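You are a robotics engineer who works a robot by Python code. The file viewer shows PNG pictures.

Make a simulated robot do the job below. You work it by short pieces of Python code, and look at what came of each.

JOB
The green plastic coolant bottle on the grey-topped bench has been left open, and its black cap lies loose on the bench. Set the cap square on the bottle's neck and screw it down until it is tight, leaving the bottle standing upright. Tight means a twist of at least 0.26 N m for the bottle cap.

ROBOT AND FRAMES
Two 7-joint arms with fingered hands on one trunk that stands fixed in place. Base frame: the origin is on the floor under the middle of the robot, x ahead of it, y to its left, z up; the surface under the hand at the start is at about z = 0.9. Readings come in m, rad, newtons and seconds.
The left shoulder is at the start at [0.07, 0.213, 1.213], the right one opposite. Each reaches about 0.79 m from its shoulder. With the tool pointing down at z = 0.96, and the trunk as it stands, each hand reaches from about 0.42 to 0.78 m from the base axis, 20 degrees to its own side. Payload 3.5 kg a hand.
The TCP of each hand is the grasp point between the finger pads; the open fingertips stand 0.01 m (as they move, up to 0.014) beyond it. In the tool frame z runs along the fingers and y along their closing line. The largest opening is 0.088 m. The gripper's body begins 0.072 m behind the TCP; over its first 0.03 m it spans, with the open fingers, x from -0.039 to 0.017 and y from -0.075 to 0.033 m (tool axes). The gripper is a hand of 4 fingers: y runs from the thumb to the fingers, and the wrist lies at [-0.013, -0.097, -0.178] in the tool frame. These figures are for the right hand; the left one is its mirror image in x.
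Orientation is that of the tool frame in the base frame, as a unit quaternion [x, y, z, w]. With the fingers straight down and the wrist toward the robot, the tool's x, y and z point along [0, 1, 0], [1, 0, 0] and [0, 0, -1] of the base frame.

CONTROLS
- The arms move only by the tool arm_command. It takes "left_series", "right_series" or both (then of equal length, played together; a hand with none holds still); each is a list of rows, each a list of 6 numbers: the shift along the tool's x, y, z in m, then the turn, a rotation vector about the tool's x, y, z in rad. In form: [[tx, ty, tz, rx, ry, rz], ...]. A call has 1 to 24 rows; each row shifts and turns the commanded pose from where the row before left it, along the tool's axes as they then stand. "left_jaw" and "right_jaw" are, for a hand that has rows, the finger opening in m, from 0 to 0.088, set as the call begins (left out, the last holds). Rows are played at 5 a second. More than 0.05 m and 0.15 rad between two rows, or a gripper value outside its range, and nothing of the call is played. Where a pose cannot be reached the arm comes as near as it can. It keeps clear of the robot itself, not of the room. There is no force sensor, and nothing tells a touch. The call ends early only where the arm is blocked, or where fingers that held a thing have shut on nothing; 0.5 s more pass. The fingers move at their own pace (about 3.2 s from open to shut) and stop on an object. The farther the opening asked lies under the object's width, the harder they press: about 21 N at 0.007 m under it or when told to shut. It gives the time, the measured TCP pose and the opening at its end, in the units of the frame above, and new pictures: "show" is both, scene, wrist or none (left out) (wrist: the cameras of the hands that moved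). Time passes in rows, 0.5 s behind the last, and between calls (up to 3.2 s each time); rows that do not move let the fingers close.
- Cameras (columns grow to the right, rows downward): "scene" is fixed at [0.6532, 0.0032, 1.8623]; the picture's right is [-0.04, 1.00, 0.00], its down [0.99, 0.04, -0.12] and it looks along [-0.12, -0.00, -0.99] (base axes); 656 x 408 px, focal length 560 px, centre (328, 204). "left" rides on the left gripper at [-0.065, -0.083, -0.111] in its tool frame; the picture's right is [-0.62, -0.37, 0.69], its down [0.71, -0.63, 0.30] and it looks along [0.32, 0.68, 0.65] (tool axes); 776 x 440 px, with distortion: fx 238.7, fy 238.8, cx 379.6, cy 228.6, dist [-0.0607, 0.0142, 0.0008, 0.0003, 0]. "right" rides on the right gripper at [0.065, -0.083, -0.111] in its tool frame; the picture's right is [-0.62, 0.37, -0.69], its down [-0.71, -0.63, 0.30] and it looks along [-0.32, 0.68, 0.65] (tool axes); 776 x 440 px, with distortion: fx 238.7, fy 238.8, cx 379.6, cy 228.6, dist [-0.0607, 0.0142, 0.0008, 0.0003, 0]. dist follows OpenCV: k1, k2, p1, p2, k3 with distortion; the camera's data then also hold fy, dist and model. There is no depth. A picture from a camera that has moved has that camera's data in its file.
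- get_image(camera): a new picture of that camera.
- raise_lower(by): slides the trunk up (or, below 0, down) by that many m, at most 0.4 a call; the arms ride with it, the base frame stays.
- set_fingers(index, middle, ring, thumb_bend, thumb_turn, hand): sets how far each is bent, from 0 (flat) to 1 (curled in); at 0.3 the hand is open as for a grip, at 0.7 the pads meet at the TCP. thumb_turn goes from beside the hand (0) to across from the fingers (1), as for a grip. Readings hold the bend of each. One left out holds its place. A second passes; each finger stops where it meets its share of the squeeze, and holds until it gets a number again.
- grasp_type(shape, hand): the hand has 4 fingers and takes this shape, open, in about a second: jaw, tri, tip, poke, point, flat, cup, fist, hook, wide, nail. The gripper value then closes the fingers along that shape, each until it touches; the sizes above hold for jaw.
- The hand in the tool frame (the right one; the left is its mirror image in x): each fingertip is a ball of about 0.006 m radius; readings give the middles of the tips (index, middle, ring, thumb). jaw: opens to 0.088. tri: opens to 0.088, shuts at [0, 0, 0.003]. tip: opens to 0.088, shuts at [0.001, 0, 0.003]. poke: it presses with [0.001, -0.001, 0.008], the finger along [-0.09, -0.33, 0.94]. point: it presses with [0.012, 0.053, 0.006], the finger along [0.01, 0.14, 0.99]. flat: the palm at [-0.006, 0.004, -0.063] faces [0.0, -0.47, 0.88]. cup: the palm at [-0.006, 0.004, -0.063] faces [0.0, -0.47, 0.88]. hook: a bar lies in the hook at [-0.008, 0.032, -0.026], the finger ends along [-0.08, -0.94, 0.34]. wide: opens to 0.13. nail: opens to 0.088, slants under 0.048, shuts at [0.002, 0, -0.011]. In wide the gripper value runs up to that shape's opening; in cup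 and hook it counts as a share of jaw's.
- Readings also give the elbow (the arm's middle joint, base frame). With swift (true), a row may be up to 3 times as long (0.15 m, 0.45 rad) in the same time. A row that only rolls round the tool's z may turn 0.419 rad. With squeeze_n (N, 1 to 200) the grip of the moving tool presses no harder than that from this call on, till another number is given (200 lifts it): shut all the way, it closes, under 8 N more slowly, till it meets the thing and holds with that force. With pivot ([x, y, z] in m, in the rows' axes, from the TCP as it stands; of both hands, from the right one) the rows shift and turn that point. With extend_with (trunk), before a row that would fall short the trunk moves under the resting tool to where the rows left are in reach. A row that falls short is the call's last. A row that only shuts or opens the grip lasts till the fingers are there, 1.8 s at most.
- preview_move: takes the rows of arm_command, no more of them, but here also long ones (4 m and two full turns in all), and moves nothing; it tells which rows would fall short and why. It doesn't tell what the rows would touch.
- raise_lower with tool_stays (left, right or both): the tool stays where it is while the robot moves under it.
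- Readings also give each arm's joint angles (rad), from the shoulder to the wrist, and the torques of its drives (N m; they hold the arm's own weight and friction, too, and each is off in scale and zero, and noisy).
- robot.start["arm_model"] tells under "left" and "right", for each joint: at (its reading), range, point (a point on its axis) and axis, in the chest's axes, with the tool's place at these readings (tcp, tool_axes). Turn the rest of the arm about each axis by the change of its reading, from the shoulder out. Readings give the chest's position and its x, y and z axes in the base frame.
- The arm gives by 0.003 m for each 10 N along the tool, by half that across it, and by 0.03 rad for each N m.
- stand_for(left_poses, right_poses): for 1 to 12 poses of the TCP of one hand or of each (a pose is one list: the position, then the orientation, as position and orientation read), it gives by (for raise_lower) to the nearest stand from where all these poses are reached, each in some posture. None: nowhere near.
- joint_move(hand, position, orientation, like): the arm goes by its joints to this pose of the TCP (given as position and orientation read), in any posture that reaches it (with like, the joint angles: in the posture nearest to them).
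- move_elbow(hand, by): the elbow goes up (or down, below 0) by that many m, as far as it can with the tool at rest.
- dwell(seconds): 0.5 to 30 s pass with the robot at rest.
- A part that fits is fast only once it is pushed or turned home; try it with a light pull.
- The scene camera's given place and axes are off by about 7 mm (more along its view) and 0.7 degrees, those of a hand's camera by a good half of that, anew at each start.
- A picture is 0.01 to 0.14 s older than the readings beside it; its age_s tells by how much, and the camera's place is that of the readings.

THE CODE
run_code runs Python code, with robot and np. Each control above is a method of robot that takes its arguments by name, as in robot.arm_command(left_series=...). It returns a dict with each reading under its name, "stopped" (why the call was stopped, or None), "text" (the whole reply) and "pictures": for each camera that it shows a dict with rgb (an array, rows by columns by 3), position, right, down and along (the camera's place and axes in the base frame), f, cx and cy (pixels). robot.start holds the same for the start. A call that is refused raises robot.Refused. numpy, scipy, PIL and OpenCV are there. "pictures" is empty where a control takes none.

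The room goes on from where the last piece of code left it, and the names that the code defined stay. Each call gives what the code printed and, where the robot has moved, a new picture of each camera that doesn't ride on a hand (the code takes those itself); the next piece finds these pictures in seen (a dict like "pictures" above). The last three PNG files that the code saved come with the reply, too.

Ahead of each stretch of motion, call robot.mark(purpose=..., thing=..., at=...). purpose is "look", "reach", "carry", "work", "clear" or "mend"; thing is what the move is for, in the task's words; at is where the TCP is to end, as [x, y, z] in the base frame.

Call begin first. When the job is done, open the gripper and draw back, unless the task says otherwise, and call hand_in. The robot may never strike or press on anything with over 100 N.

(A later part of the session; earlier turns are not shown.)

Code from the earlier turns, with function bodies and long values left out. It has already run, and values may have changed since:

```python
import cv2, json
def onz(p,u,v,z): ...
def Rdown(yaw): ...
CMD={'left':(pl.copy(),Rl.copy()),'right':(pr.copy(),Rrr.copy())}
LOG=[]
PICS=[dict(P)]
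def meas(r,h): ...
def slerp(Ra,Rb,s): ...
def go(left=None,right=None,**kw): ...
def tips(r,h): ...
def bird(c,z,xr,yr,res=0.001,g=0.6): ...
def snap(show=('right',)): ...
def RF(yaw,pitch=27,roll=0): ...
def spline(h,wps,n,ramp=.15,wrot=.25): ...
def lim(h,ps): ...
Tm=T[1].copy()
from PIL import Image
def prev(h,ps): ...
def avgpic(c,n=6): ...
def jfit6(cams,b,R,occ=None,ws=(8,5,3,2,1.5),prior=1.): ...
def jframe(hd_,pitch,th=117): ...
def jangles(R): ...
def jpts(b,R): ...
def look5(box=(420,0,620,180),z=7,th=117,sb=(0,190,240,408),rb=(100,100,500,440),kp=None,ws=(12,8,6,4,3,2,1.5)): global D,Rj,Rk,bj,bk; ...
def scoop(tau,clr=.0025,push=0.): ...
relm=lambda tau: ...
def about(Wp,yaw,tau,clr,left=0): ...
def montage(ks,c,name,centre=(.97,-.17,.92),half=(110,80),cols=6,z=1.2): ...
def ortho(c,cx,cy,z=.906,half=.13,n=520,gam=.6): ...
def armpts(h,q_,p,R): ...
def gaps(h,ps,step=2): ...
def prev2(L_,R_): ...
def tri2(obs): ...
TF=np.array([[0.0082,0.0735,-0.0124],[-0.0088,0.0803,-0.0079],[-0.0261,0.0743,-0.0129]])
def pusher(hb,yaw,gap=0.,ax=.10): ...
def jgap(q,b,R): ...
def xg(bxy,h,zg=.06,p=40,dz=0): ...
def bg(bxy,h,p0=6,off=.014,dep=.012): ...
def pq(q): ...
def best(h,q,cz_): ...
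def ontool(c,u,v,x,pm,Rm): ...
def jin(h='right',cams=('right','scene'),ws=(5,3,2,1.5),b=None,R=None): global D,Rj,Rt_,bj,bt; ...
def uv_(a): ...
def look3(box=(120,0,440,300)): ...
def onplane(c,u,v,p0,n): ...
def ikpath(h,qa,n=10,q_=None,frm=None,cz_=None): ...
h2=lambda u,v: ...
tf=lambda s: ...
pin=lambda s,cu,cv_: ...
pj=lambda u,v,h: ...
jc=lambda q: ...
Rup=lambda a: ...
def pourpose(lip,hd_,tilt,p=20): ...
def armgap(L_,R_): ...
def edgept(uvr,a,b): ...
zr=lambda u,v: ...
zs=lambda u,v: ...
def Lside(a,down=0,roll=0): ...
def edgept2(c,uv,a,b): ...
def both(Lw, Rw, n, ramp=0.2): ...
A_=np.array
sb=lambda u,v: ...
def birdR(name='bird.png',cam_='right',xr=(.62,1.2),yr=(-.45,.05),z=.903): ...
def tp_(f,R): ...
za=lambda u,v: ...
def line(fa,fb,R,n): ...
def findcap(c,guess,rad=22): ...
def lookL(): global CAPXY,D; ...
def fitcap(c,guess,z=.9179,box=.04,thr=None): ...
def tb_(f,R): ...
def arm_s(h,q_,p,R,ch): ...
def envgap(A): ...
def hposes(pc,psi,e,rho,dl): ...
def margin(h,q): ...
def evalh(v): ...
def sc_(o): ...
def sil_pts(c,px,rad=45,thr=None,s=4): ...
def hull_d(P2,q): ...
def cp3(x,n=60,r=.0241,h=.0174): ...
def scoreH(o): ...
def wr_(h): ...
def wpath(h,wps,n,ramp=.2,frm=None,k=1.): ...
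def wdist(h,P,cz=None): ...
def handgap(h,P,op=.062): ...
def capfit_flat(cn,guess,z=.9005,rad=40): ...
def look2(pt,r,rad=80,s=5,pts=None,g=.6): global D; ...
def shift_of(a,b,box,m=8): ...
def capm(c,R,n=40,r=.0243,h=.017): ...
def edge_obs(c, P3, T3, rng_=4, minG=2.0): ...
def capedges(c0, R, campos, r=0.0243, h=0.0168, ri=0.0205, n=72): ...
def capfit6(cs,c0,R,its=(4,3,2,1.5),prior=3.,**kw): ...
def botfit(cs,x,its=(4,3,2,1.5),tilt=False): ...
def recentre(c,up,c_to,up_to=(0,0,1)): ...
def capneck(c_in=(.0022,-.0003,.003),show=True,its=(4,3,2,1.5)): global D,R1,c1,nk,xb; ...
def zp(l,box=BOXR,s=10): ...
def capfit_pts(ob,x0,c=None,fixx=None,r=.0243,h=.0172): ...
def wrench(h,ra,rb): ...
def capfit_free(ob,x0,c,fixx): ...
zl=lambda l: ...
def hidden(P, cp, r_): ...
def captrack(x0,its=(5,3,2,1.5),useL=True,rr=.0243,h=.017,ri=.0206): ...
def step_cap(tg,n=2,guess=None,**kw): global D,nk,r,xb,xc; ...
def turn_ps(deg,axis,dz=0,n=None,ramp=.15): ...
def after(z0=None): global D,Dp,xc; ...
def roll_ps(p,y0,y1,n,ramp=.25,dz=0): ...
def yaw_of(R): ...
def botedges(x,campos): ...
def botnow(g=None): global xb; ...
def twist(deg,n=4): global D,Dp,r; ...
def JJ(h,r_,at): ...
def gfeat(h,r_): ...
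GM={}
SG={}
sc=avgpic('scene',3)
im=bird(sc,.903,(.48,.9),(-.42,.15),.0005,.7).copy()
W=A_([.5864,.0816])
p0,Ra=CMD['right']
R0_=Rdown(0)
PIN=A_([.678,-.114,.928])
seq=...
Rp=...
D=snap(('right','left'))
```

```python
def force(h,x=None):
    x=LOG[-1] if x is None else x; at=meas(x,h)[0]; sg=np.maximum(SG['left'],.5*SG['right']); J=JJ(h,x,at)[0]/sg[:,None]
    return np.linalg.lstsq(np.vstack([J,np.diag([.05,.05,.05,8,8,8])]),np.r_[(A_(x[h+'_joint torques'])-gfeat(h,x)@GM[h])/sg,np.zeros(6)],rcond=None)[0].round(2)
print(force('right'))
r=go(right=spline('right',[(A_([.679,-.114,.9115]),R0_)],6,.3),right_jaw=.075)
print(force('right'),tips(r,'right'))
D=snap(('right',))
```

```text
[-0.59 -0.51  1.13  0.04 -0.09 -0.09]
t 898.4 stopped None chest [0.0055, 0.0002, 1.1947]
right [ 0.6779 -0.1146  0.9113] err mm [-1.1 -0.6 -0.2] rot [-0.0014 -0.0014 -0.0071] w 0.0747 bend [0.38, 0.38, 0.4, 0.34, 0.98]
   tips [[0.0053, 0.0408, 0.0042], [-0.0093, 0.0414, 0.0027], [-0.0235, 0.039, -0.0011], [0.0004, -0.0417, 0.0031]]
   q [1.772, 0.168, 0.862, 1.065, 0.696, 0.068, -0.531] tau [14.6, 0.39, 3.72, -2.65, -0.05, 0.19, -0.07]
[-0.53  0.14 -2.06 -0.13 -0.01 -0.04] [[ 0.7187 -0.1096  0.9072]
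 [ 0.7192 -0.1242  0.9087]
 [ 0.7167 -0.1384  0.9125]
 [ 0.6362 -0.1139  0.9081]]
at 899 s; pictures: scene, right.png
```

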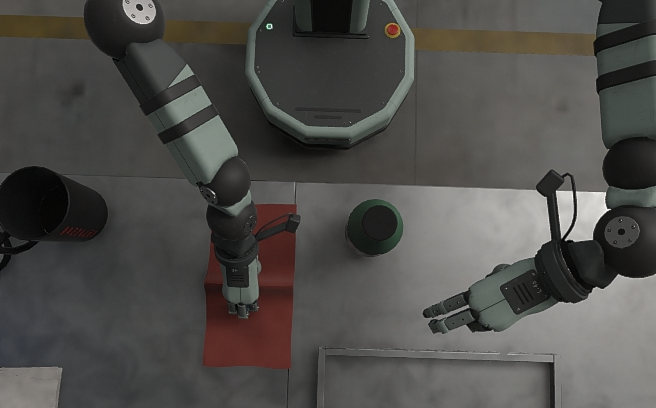

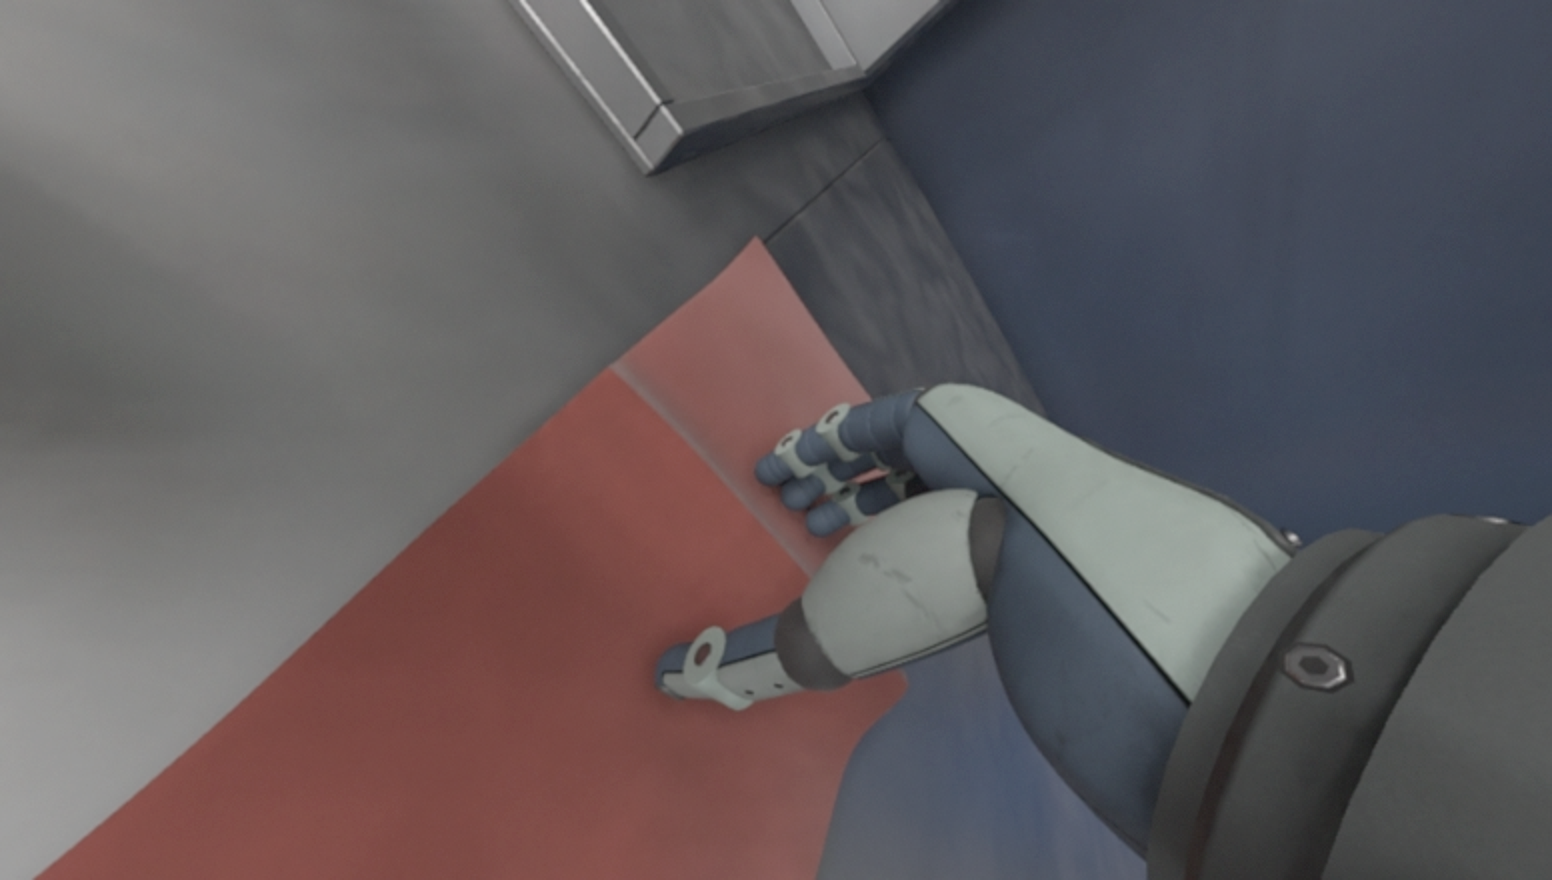

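```python
P_=(A_([.679,-.114,.9125]),R0_)
r=go(right=[CMD['right']]+[P_]*4,right_jaw=0,squeeze_n=10)
print(force('right'),tips(r,'right'))
D=snap(('right','left'))
```

```text
t 900.8 stopped None chest [0.0059, 0.0002, 1.1946]
right [ 0.6779 -0.1136  0.9102] err mm [-1.1  0.4 -2.3] rot [-0.0028  0.     -0.0071] w 0.021 bend [0.66, 0.65, 0.65, 0.62, 1.0]
   tips [[0.0048, 0.0118, 0.0022], [-0.0082, 0.0126, 0.0019], [-0.0231, 0.0119, -0.0002], [0.0004, -0.0094, 0.0002]]
   q [1.77, 0.168, 0.862, 1.063, 0.696, 0.066, -0.532] tau [15.4, 0.72, 3.88, -3.31, -0.3, 0.3, -0.01]
[ 0.72  0.02 -1.31 -0.04  0.05 -0.03] [[ 0.6897 -0.1089  0.908 ]
 [ 0.6904 -0.1219  0.9083]
 [ 0.6896 -0.1368  0.9105]
 [ 0.6685 -0.1131  0.91  ]]
at 901 s; pictures: scene, right.png, left.png
```

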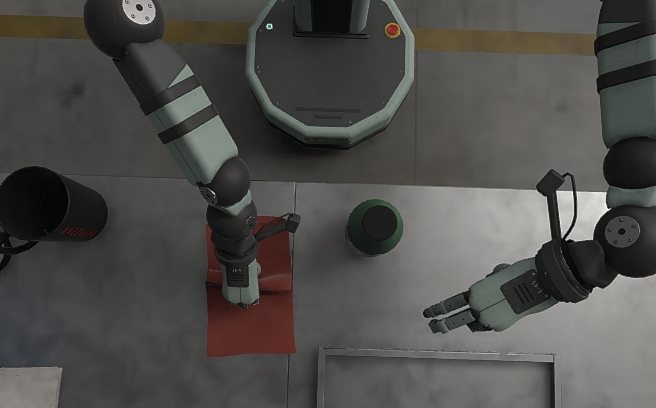

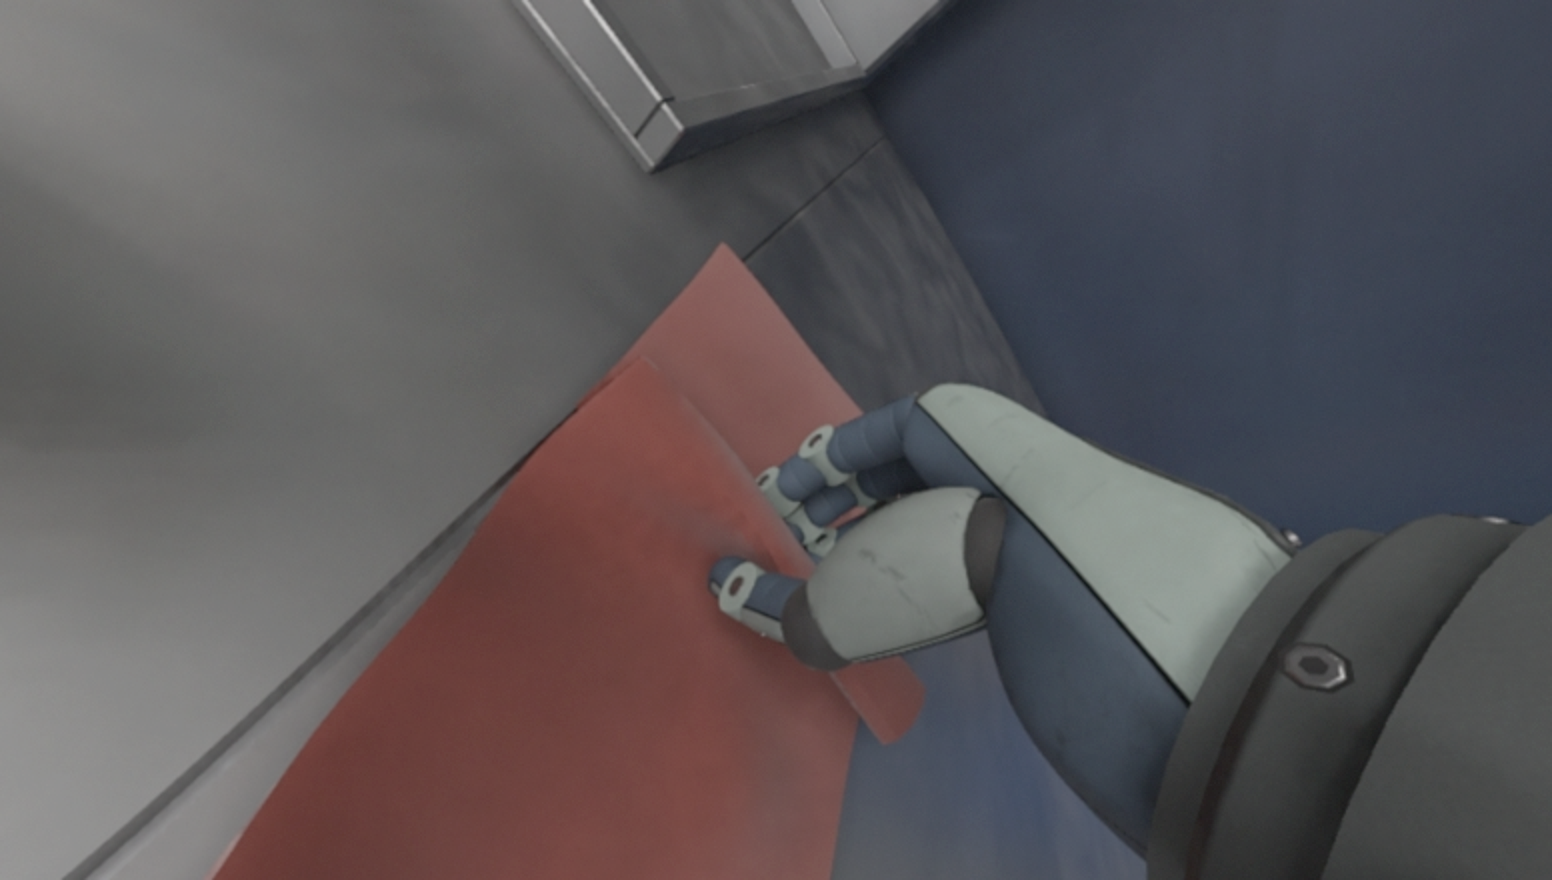

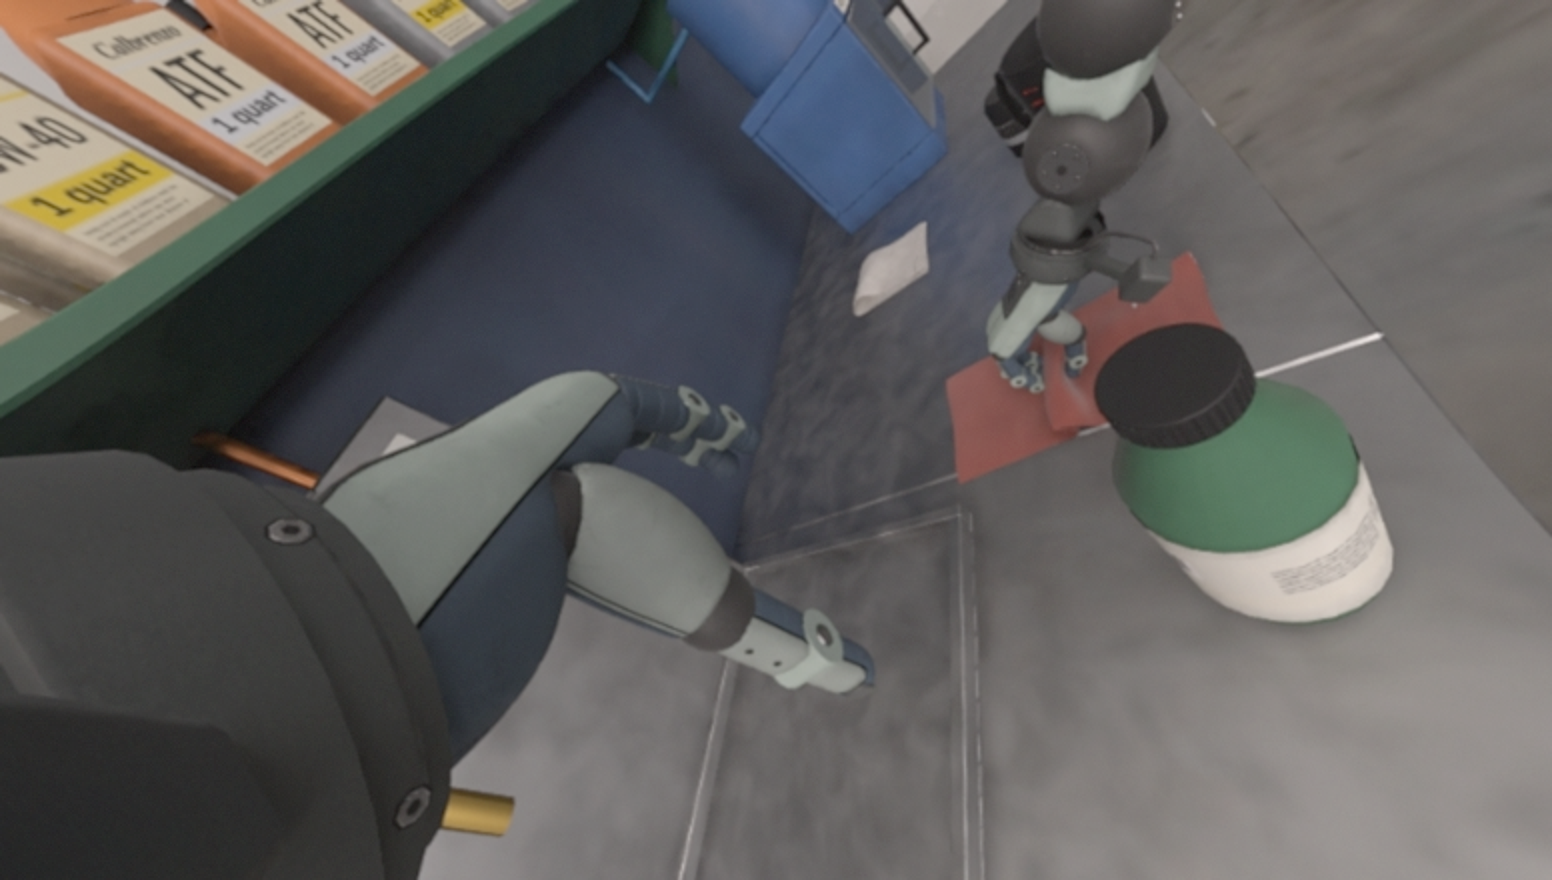

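```python
robot.mark(purpose='mend',thing='red rag',at=[.61,-.19,.915])
r=go(right=spline('right',[(A_([.679,-.114,1.035]),R0_)],10,.3))
D=snap(('right','left'))
```

```text
t 904.0 stopped None chest [0.0045, 0.0001, 1.1974]
right [ 0.6775 -0.1133  1.0331] err mm [-1.5  0.7 -1.9] rot [-0.0028  0.     -0.0071] w 0.0059 bend [0.69, 0.69, 0.71, 0.67, 1.0]
   tips [[0.0057, 0.0079, 0.0035], [-0.0086, 0.0074, 0.0024], [-0.0229, 0.0028, 0.0002], [-0.0006, -0.0059, 0.0009]]
   q [1.998, 0.19, 0.944, 1.101, 0.881, -0.079, -0.557] tau [15.83, 1.51, 4.34, -3.4, -0.41, 0.46, 0.0]
at 905 s; pictures: scene, right.png, left.png
```

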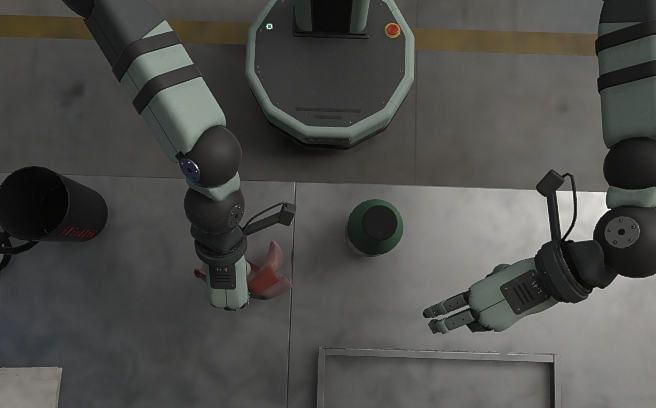

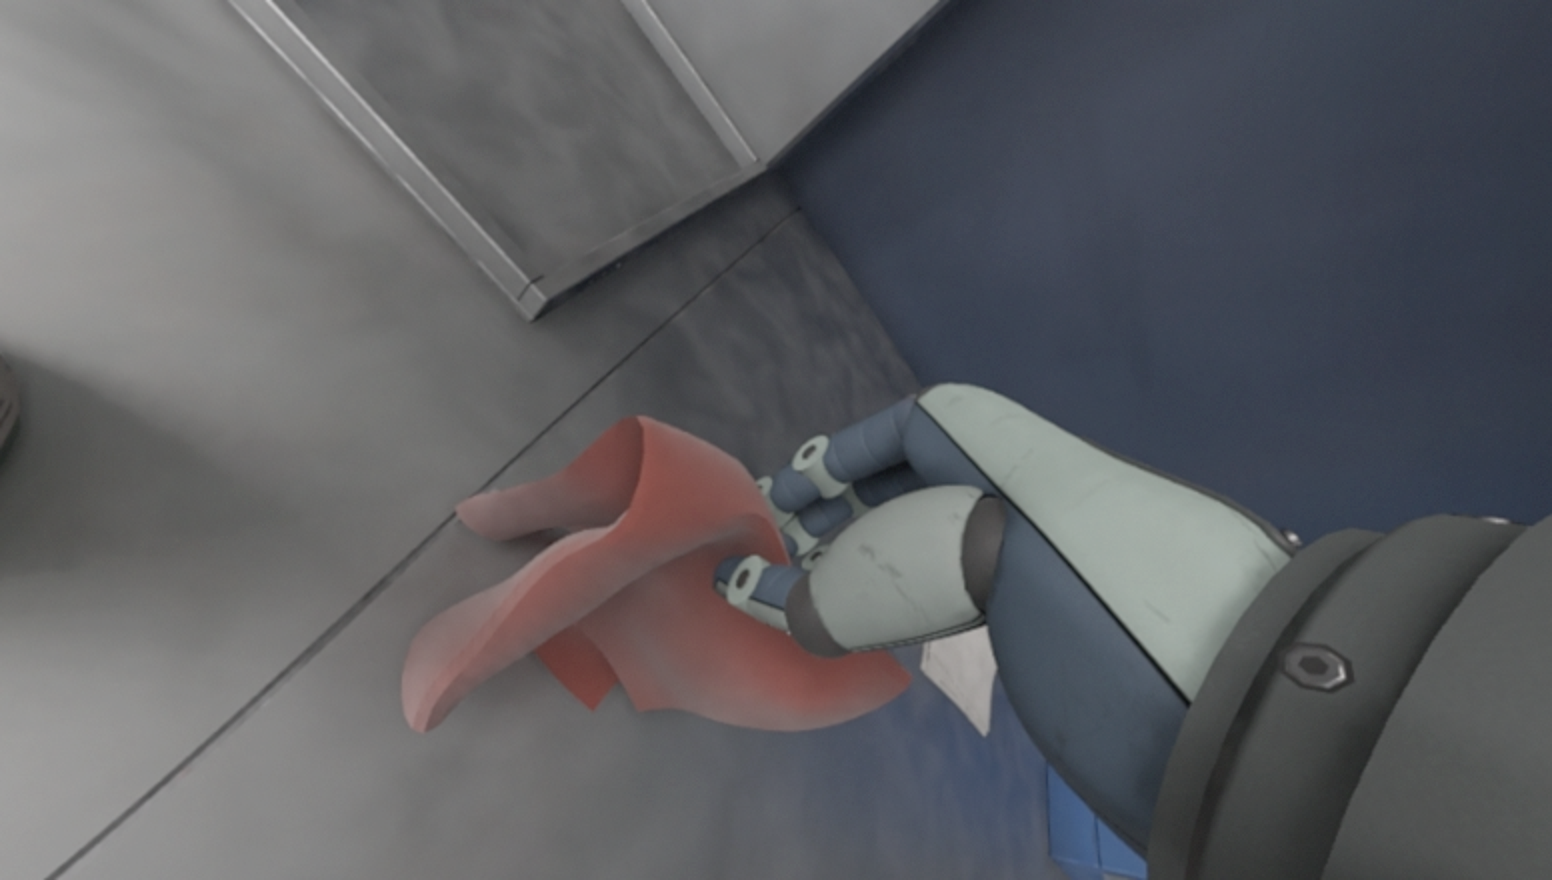

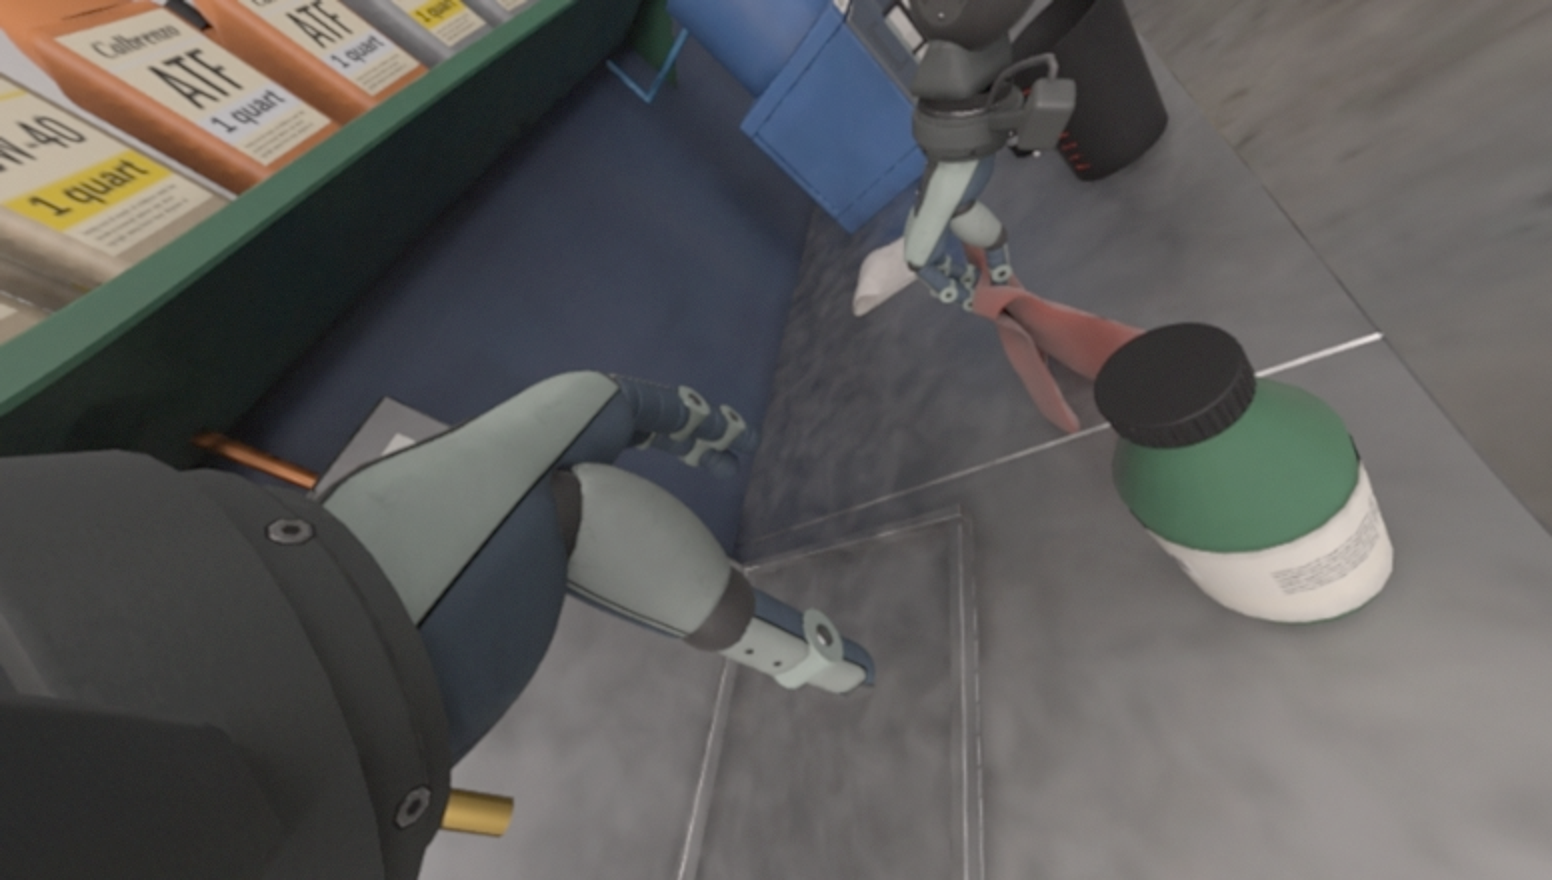

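```python
RL=Rdown(96)
p1=spline('right',[(A_([.65,-.085,1.045]),Rdown(45)),(A_([.612,-.045,1.035]),RL)],15,.18)
sv=CMD['right']; CMD['right']=p1[-1]
p2=spline('right',[(A_([.612,-.06,1.005]),RL),(A_([.614,-.105,.968]),RF(96,3)),(A_([.617,-.15,.938]),RF(96,6)),(A_([.619,-.185,.924]),RF(96,8))],12,.25)
CMD['right']=sv
print(lim('right',p1+p2),prev('right',p1[1::2]+p2),gaps('right',p1+p2),np.min([handgap('right',b,.01) for b in p1+p2],0),max(wdist('right',b) for b in p1+p2))
```

```text
(np.float64(0.021), np.float64(0.139)) every row is in reach
 ('bottle 0.057 black 0.040 table 0.048 ikerr -0.000', array([ 1.55,  0.31,  0.75,  0.45,  0.03, -1.4 , -1.91])) [0.0565 0.0509 0.012 ] 0.5913797407928285
at 906 s; pictures: scene
```

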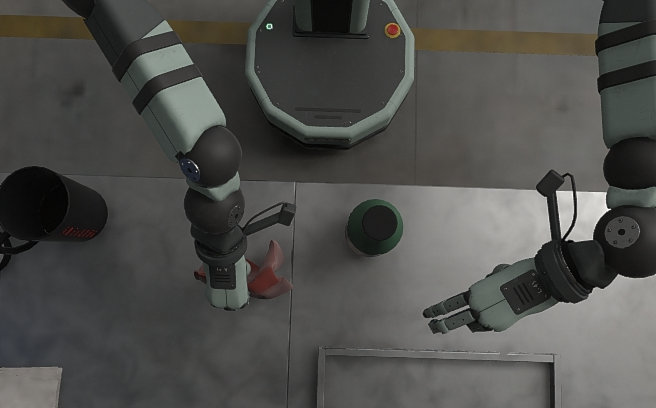

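```python
RL=Rdown(92)
p1=spline('right',[(A_([.65,-.085,1.045]),Rdown(45)),(A_([.61,-.045,1.035]),RL)],14,.17)
print(lim('right',p1)); r=go(right=p1)
p2=spline('right',[(A_([.61,-.06,1.005]),RL),(A_([.61,-.105,.968]),RF(92,3)),(A_([.61,-.15,.938]),RF(92,6)),(A_([.61,-.188,.924]),RF(92,8))],12,.25)
print(lim('right',p2),max(wdist('right',b) for b in p2)); r=go(right=p2)
D=snap(('right','left'))
```

```text
(np.float64(0.011), np.float64(0.143))
t 909.4 stopped None chest [0.0047, 0.0003, 1.1974]
right [ 0.6114 -0.0451  1.0337] err mm [ 1.4 -0.1 -1.3] rot [-0.0081  0.0039 -0.0029] w 0.0017 bend [0.69, 0.7, 0.71, 0.68, 1.0]
   tips [[0.0064, 0.0068, 0.0044], [-0.0104, 0.0062, 0.0042], [-0.0234, 0.0003, 0.0006], [-0.0006, -0.0074, 0.0026]]
   q [1.944, 0.148, 0.737, 0.878, 0.204, -1.093, -1.634] tau [16.4, 1.2, 4.18, -3.92, -0.56, 0.0, 0.04]
(np.float64(0.021), np.float64(0.023)) 0.5752902900649085
t 912.2 stopped None chest [0.0043, -0.0004, 1.1974]
right [ 0.6103 -0.1887  0.9235] err mm [ 0.3 -0.7 -0.5] rot [-0.0055 -0.0025 -0.001 ] w 0.0021 bend [0.69, 0.7, 0.71, 0.68, 1.0]
   tips [[0.0064, 0.0068, 0.0044], [-0.009, 0.0055, 0.0045], [-0.0228, -0.0002, 0.0003], [-0.0007, -0.0078, 0.0016]]
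   q [1.655, 0.419, 0.696, 0.728, -0.04, -1.21, -1.82] tau [15.26, 0.82, 3.03, -3.52, -0.41, 0.02, 0.02]
at 912 s; pictures: scene, right.png, left.png
```

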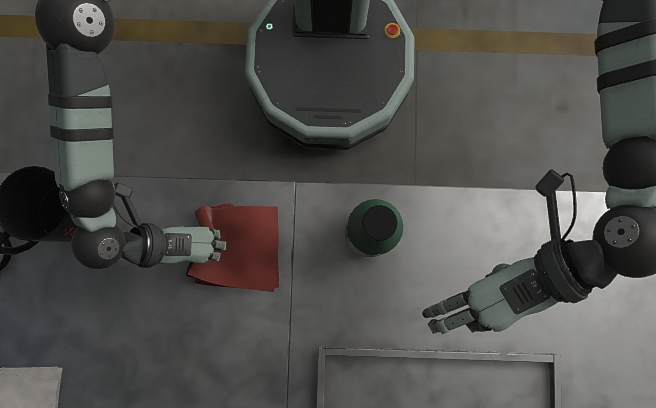

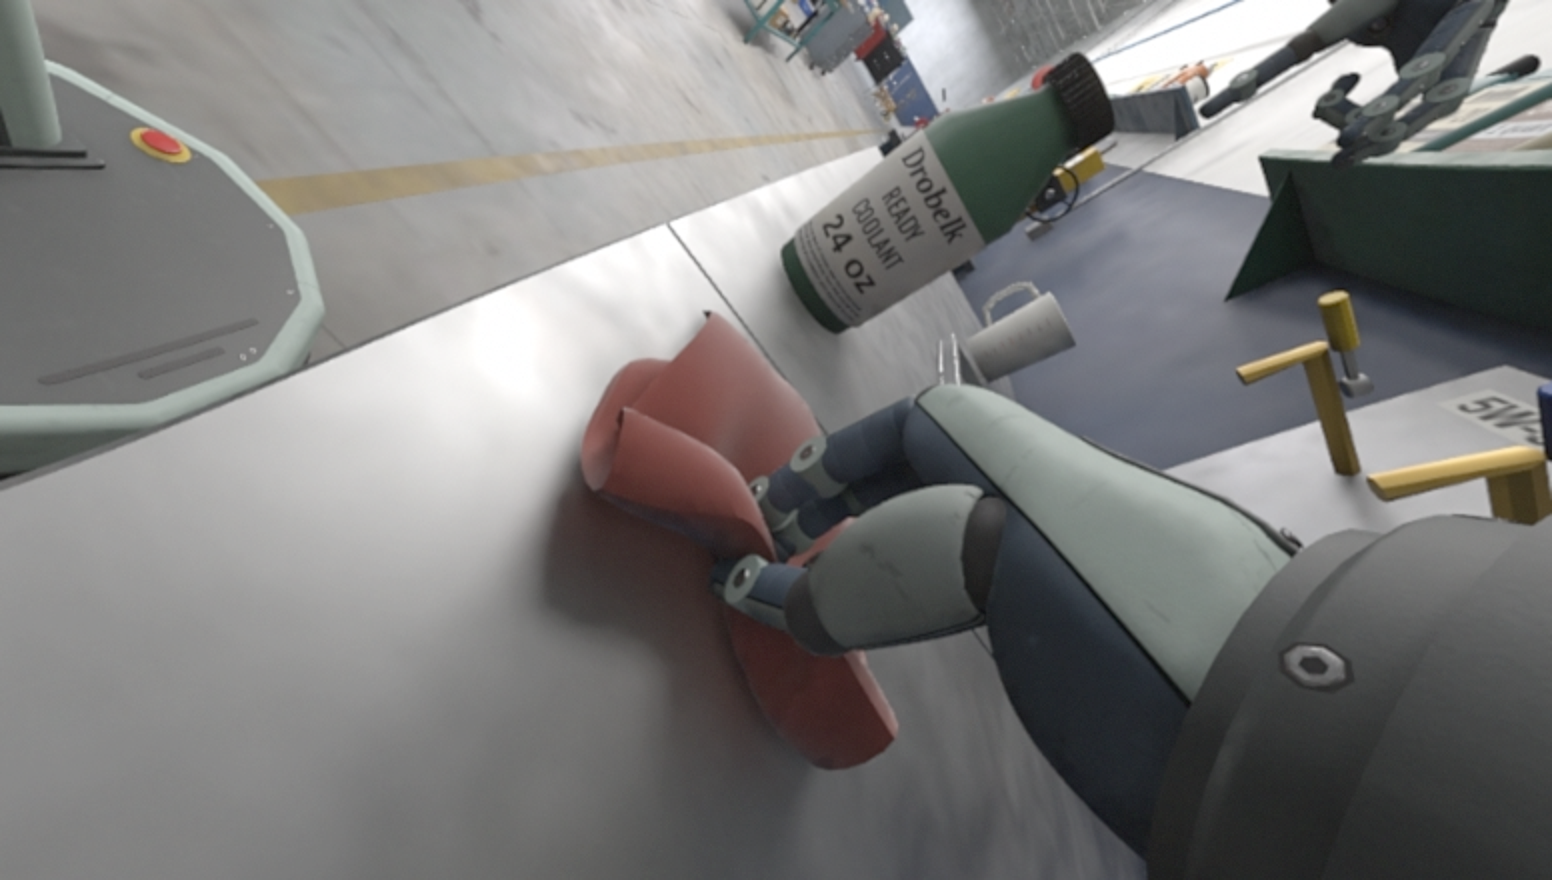

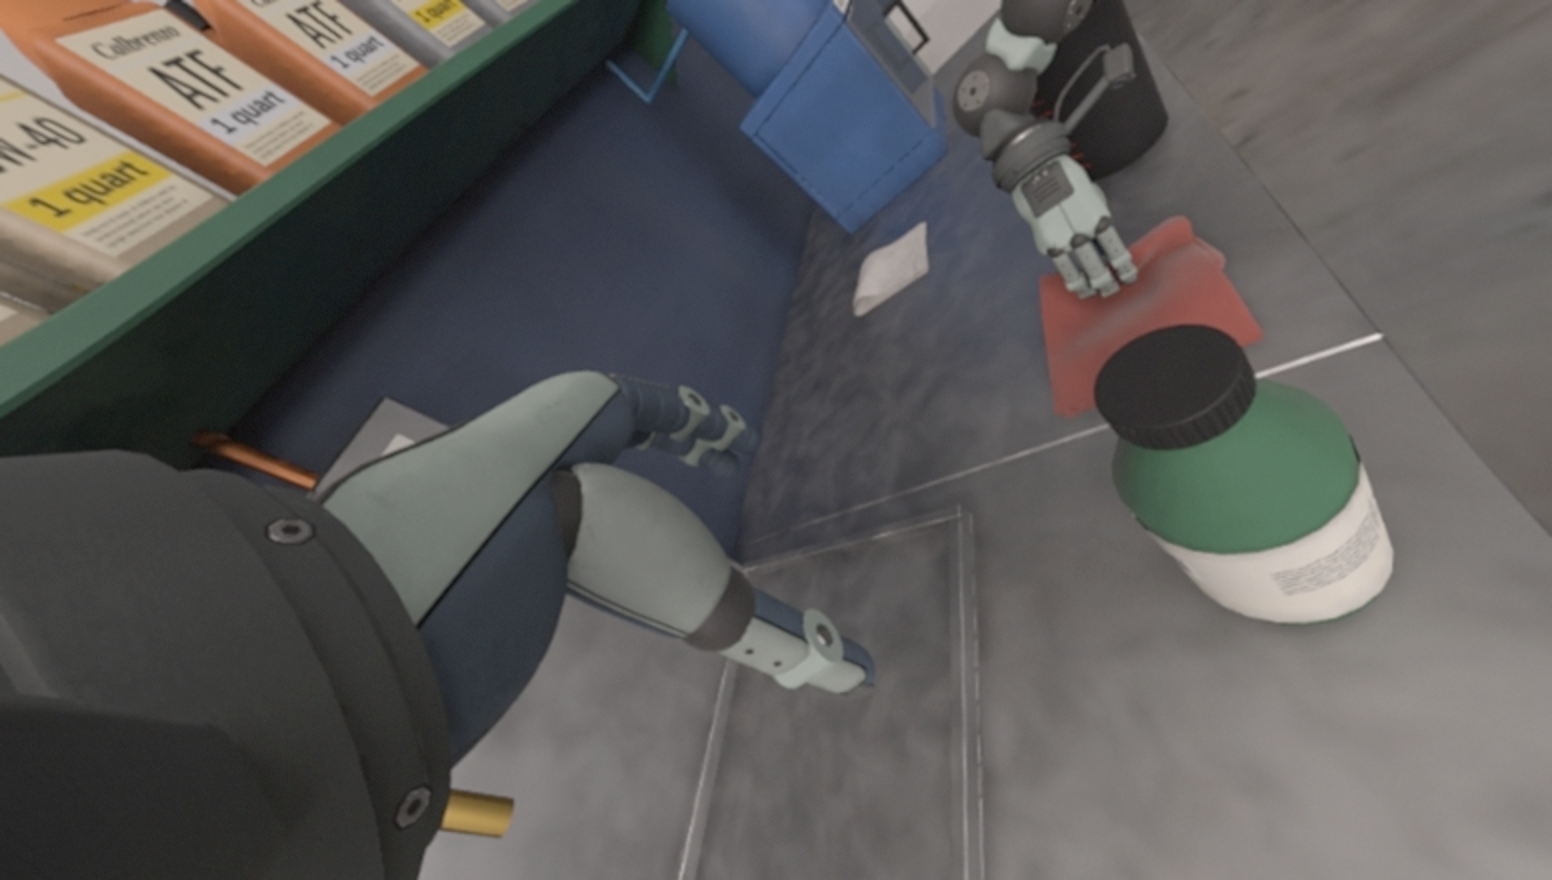

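```python
p0,Ra=CMD['right']
ps=spline('right',[(p0+[0,-.012,.012],Ra),(A_([.612,-.2,.965]),RF(88,5))],6,.4)
r=go(right=ps,right_jaw=.085,squeeze_n=200)
ps=spline('right',[(A_([.62,-.18,.965]),Rdown(30)),(A_([.62,-.16,.95]),Rdown(-45))],19,.14)
t=prev('right',ps); print(lim('right',ps),t,gaps('right',ps),np.min([handgap('right',b,.085) for b in ps],0))
D=snap(('right','left'))
```

```text
t 914.5 stopped None chest [0.0049, -0.0006, 1.1971]
right [ 0.6099 -0.2     0.9625] err mm [-2.1  0.  -2.5] rot [-0.0032 -0.0003 -0.0031] w 0.087 bend [0.31, 0.31, 0.32, 0.33, 0.98]
   tips [[0.0046, 0.0481, 0.0031], [-0.0091, 0.0483, 0.0037], [-0.0236, 0.0484, -0.0001], [-0.0007, -0.0482, 0.002]]
   q [1.817, 0.463, 0.63, 0.887, 0.009, -1.134, -1.761] tau [16.33, -0.04, 3.78, -3.36, -0.52, 0.02, 0.01]
(np.float64(0.003), np.float64(0.153)) every row is in reach
 ('bottle 0.081 black 0.054 table 0.072 ikerr -0.000', array([1.88, 0.07, 0.89, 1.17, 1.27, 0.09, 0.3 ])) [0.0759 0.0561 0.0395]
at 914 s; pictures: scene, right.png, left.png
```

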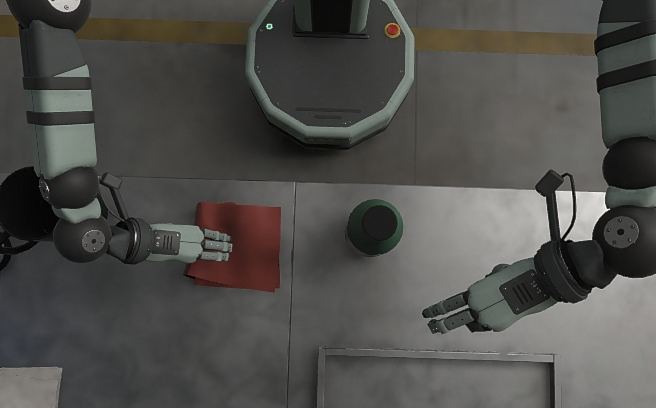

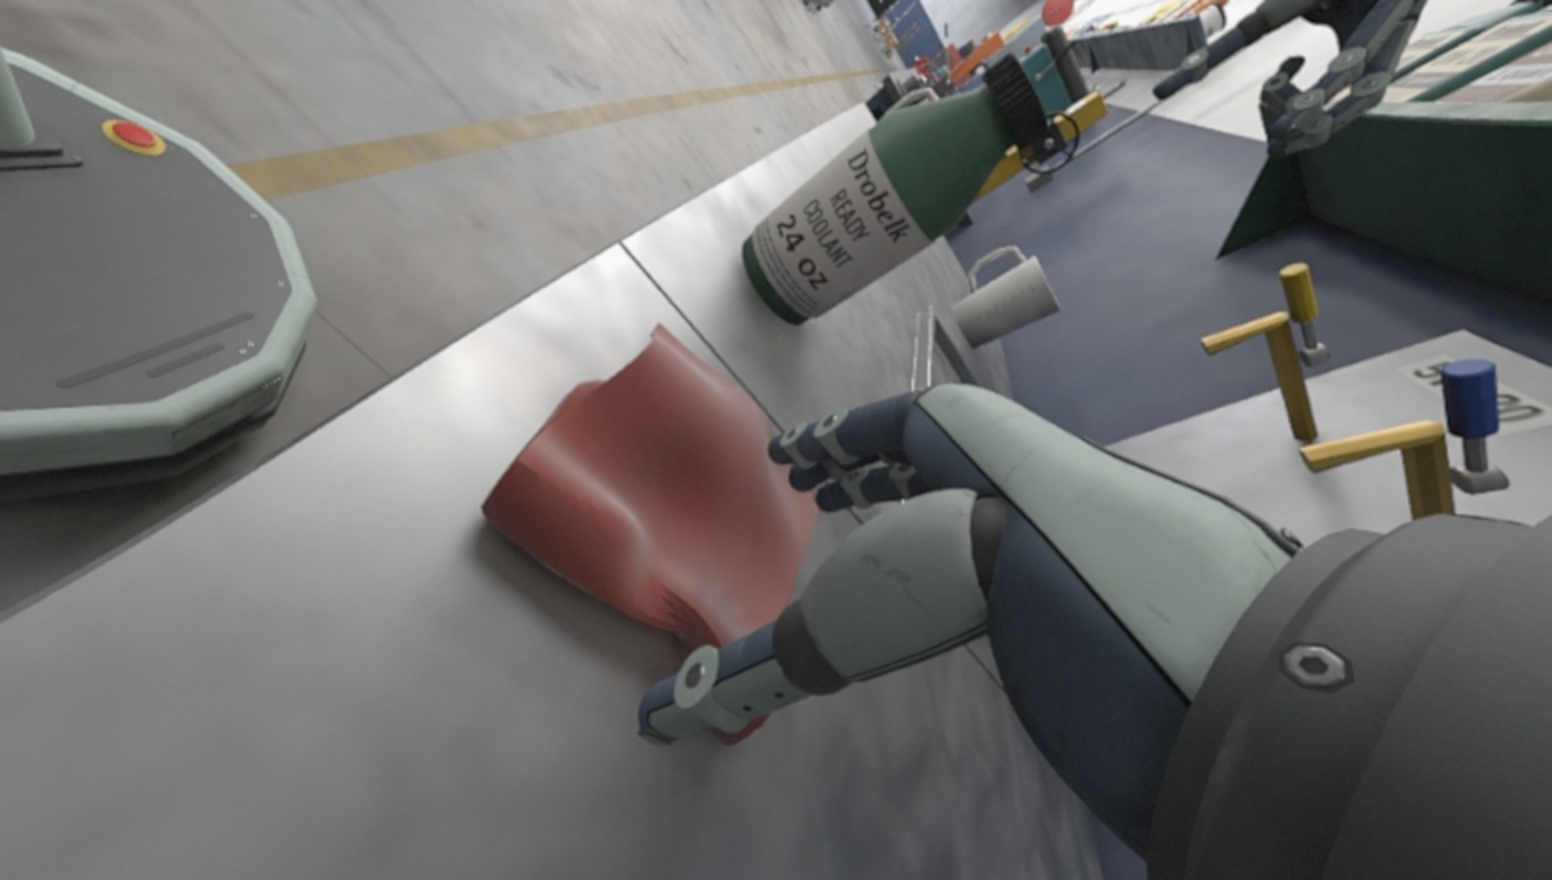

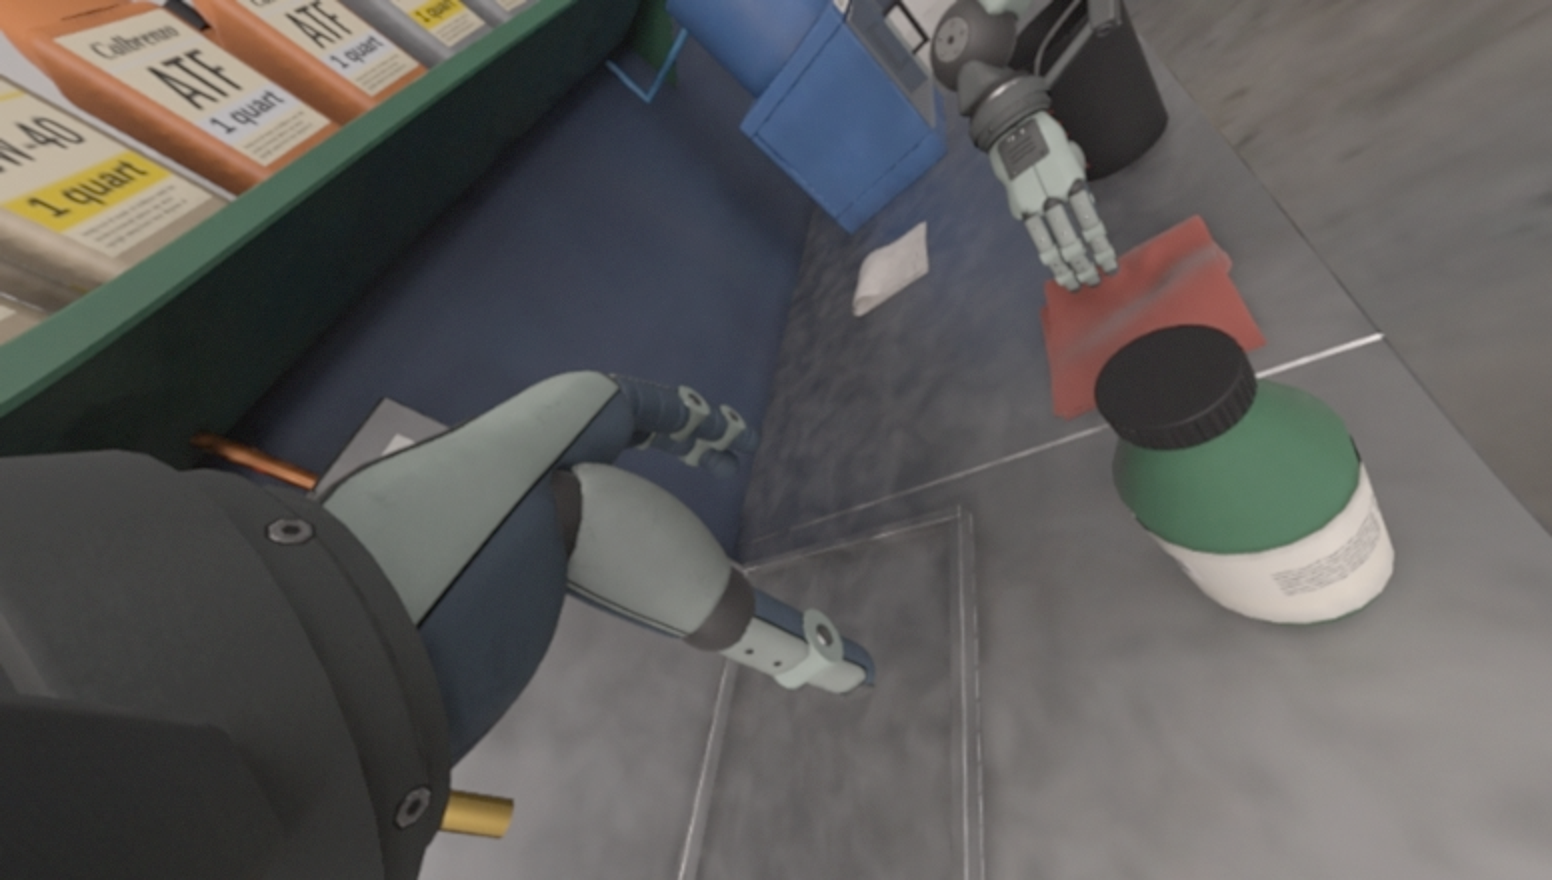

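```python
RC=np.array([onz(D['scene'],*px,.908)[:2] for px in [(197,202),(281,207),(278,292),(188,282)]]); print(RC.round(3),RC.mean(0))
for y0 in (-60,-75,-88):
    ps=spline('right',[(A_([.618,-.17,.965]),Rdown(10)),(A_([.616,-.142,.945]),Rdown(y0))],12,.12)
    sv=CMD['right']; CMD['right']=(A_([.616,-.142,.914]),Rdown(y0))
    p2=spline('right',[(A_([.66,-.21,.914]),Rdown(y0+60)),(A_([.735,-.248,.914]),Rdown(y0+88))],10,.15); CMD['right']=sv
    print(y0,prev('right',ps+p2),gaps('right',ps,1),gaps('right',ps+p2,1),np.min([handgap('right',b,.085) for b in ps+p2],0),wdist('right',p2[-1]))
```

```text
[[ 0.543 -0.218]
 [ 0.547 -0.073]
 [ 0.692 -0.071]
 [ 0.68  -0.224]] [ 0.6156 -0.1464]
-60 right hand would fall short: row 22 (row 22: the arm is stretched; short by 0.006 m and 0.035 rad; the last pose is in reach with the trunk moved by -0.05 m; with extend_with the robot looks for a place from which the rows are in reach)
 ('bottle 0.067 black 0.056 table 0.067 ikerr -0.000', array([ 1.79, -0.12,  0.86,  0.86,  1.42, -0.06,  0.42])) ('bottle 0.065 black 0.044 table 0.036 ikerr -0.024', array([ 1.48,  0.2 ,  0.49,  0.2 ,  0.  , -0.79, -0.85])) [0.0601 0.0636 0.0035] 0.6011499620000971
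-75 every row is in reach
 ('bottle 0.046 black 0.055 table 0.066 ikerr -0.000', array([ 1.68, -0.39,  0.27,  0.48,  1.37, -0.69,  0.54])) ('bottle 0.046 black 0.055 table 0.036 ikerr -0.000', array([ 1.66,  0.2 ,  0.29,  0.56,  0.02, -0.52, -0.51])) [0.0669 0.0649 0.0035] 0.5863418728893411
-88 right hand would fall short: row 11, 12, 13, 14 (row 11: joint 2 at its end (1 is at the shoulder); short by 0.001 m and 0.087 rad; another posture of the arm reaches the last pose; with extend_with the robot looks for a place from which the rows are in reach)
 ('bottle 0.051 black 0.059 table 0.066 ikerr -0.086', array([ 1.75, -0.4 ,  0.11,  0.64,  1.19, -0.91,  0.9 ])) ('bottle 0.046 black 0.059 table 0.036 ikerr -0.086', array([ 1.73,  0.11,  0.06,  0.68,  0.01, -0.41, -0.13])) [0.0703 0.0661 0.0035] 0.5788792132987249
at 914 s; pictures: scene
```

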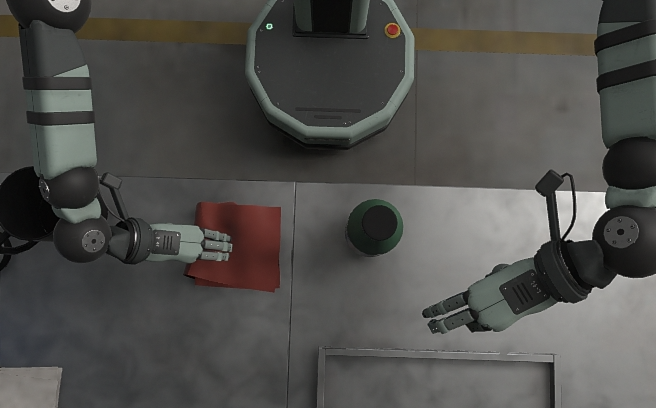

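```python
robot.mark(purpose='mend',thing='red rag',at=[.72,-.248,.912])
ps=spline('right',[(A_([.617,-.17,.962]),Rdown(10)),(A_([.616,-.143,.942]),Rdown(-58)),(A_([.616,-.142,.913]),Rdown(-60))],24,.1)
t=prev('right',ps); print(lim('right',ps),t); assert t.startswith('every') and lim('right',ps)[1]<.15
r=go(right=ps); print(force('right'),tips(r,'right'))
D=snap(('right','left'))
```

```text
(np.float64(0.02), np.float64(0.15)) every row is in reach

Traceback (most recent call last):
  File "code503", line 3, in <module>
    t=prev('right',ps); print(lim('right',ps),t); assert t.startswith('every') and lim('right',ps)[1]<.15
                                                         ^^^^^^^^^^^^^^^^^^^^^^^^^^^^^^^^^^^^^^^^^^^^^^^^
AssertionError
at 914 s; pictures: scene
```

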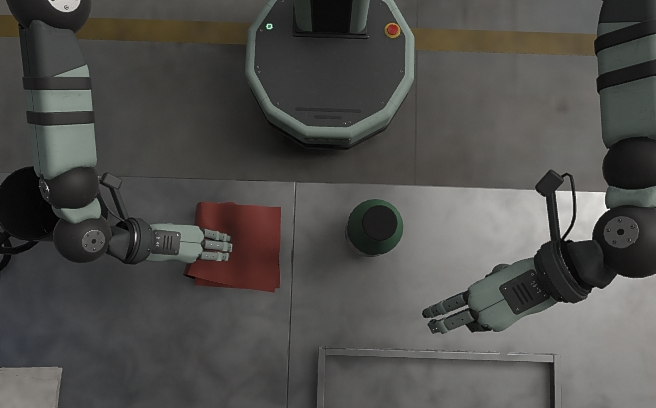

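```python
ps=spline('right',[(A_([.617,-.17,.962]),Rdown(10)),(A_([.616,-.142,.94]),Rdown(-60))],22,.12)
print(lim('right',ps)); assert lim('right',ps)[1]<.15
r=go(right=ps)
r=go(right=spline('right',[(A_([.616,-.142,.913]),Rdown(-60))],4,.3)); print(force('right'),tips(r,'right'))
D=snap(('right','left'))
```

```text
(np.float64(0.004), np.float64(0.145))
t 920.0 stopped None chest [0.0056, 0.0003, 1.1965]
right [ 0.6157 -0.1427  0.9365] err mm [-0.3 -0.7 -3.5] rot [-0.0044  0.0009  0.0003] w 0.087 bend [0.31, 0.31, 0.31, 0.33, 0.98]
   tips [[0.0055, 0.0484, 0.003], [-0.0091, 0.0483, 0.0037], [-0.0236, 0.0484, -0.0001], [-0.0007, -0.0482, 0.002]]
   q [1.815, -0.138, 0.754, 0.908, 1.351, -0.133, 0.482] tau [16.31, 2.45, 2.52, -3.24, 0.45, 0.58, 0.05]
t 921.1 stopped None chest [0.0051, 0.0005, 1.1965]
right [ 0.6156 -0.1419  0.9127] err mm [-0.4  0.1 -0.3] rot [-0.0033 -0.003  -0.0036] w 0.0871 bend [0.31, 0.31, 0.31, 0.33, 0.98]
   tips [[0.0053, 0.0491, 0.0027], [-0.0089, 0.0493, 0.0027], [-0.0236, 0.0484, -0.0001], [-0.0007, -0.0482, 0.002]]
   q [1.787, -0.178, 0.63, 0.911, 1.251, -0.201, 0.555] tau [13.99, 1.0, 2.06, -2.98, 0.33, 0.09, 0.01]
[-0.98  1.12 -1.86 -0.03 -0.06 -0.05] [[ 0.6446 -0.1819  0.9102]
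 [ 0.6324 -0.1891  0.9102]
 [ 0.6192 -0.1956  0.913 ]
 [ 0.591  -0.1004  0.9105]]
at 921 s; pictures: scene, right.png, left.png
```

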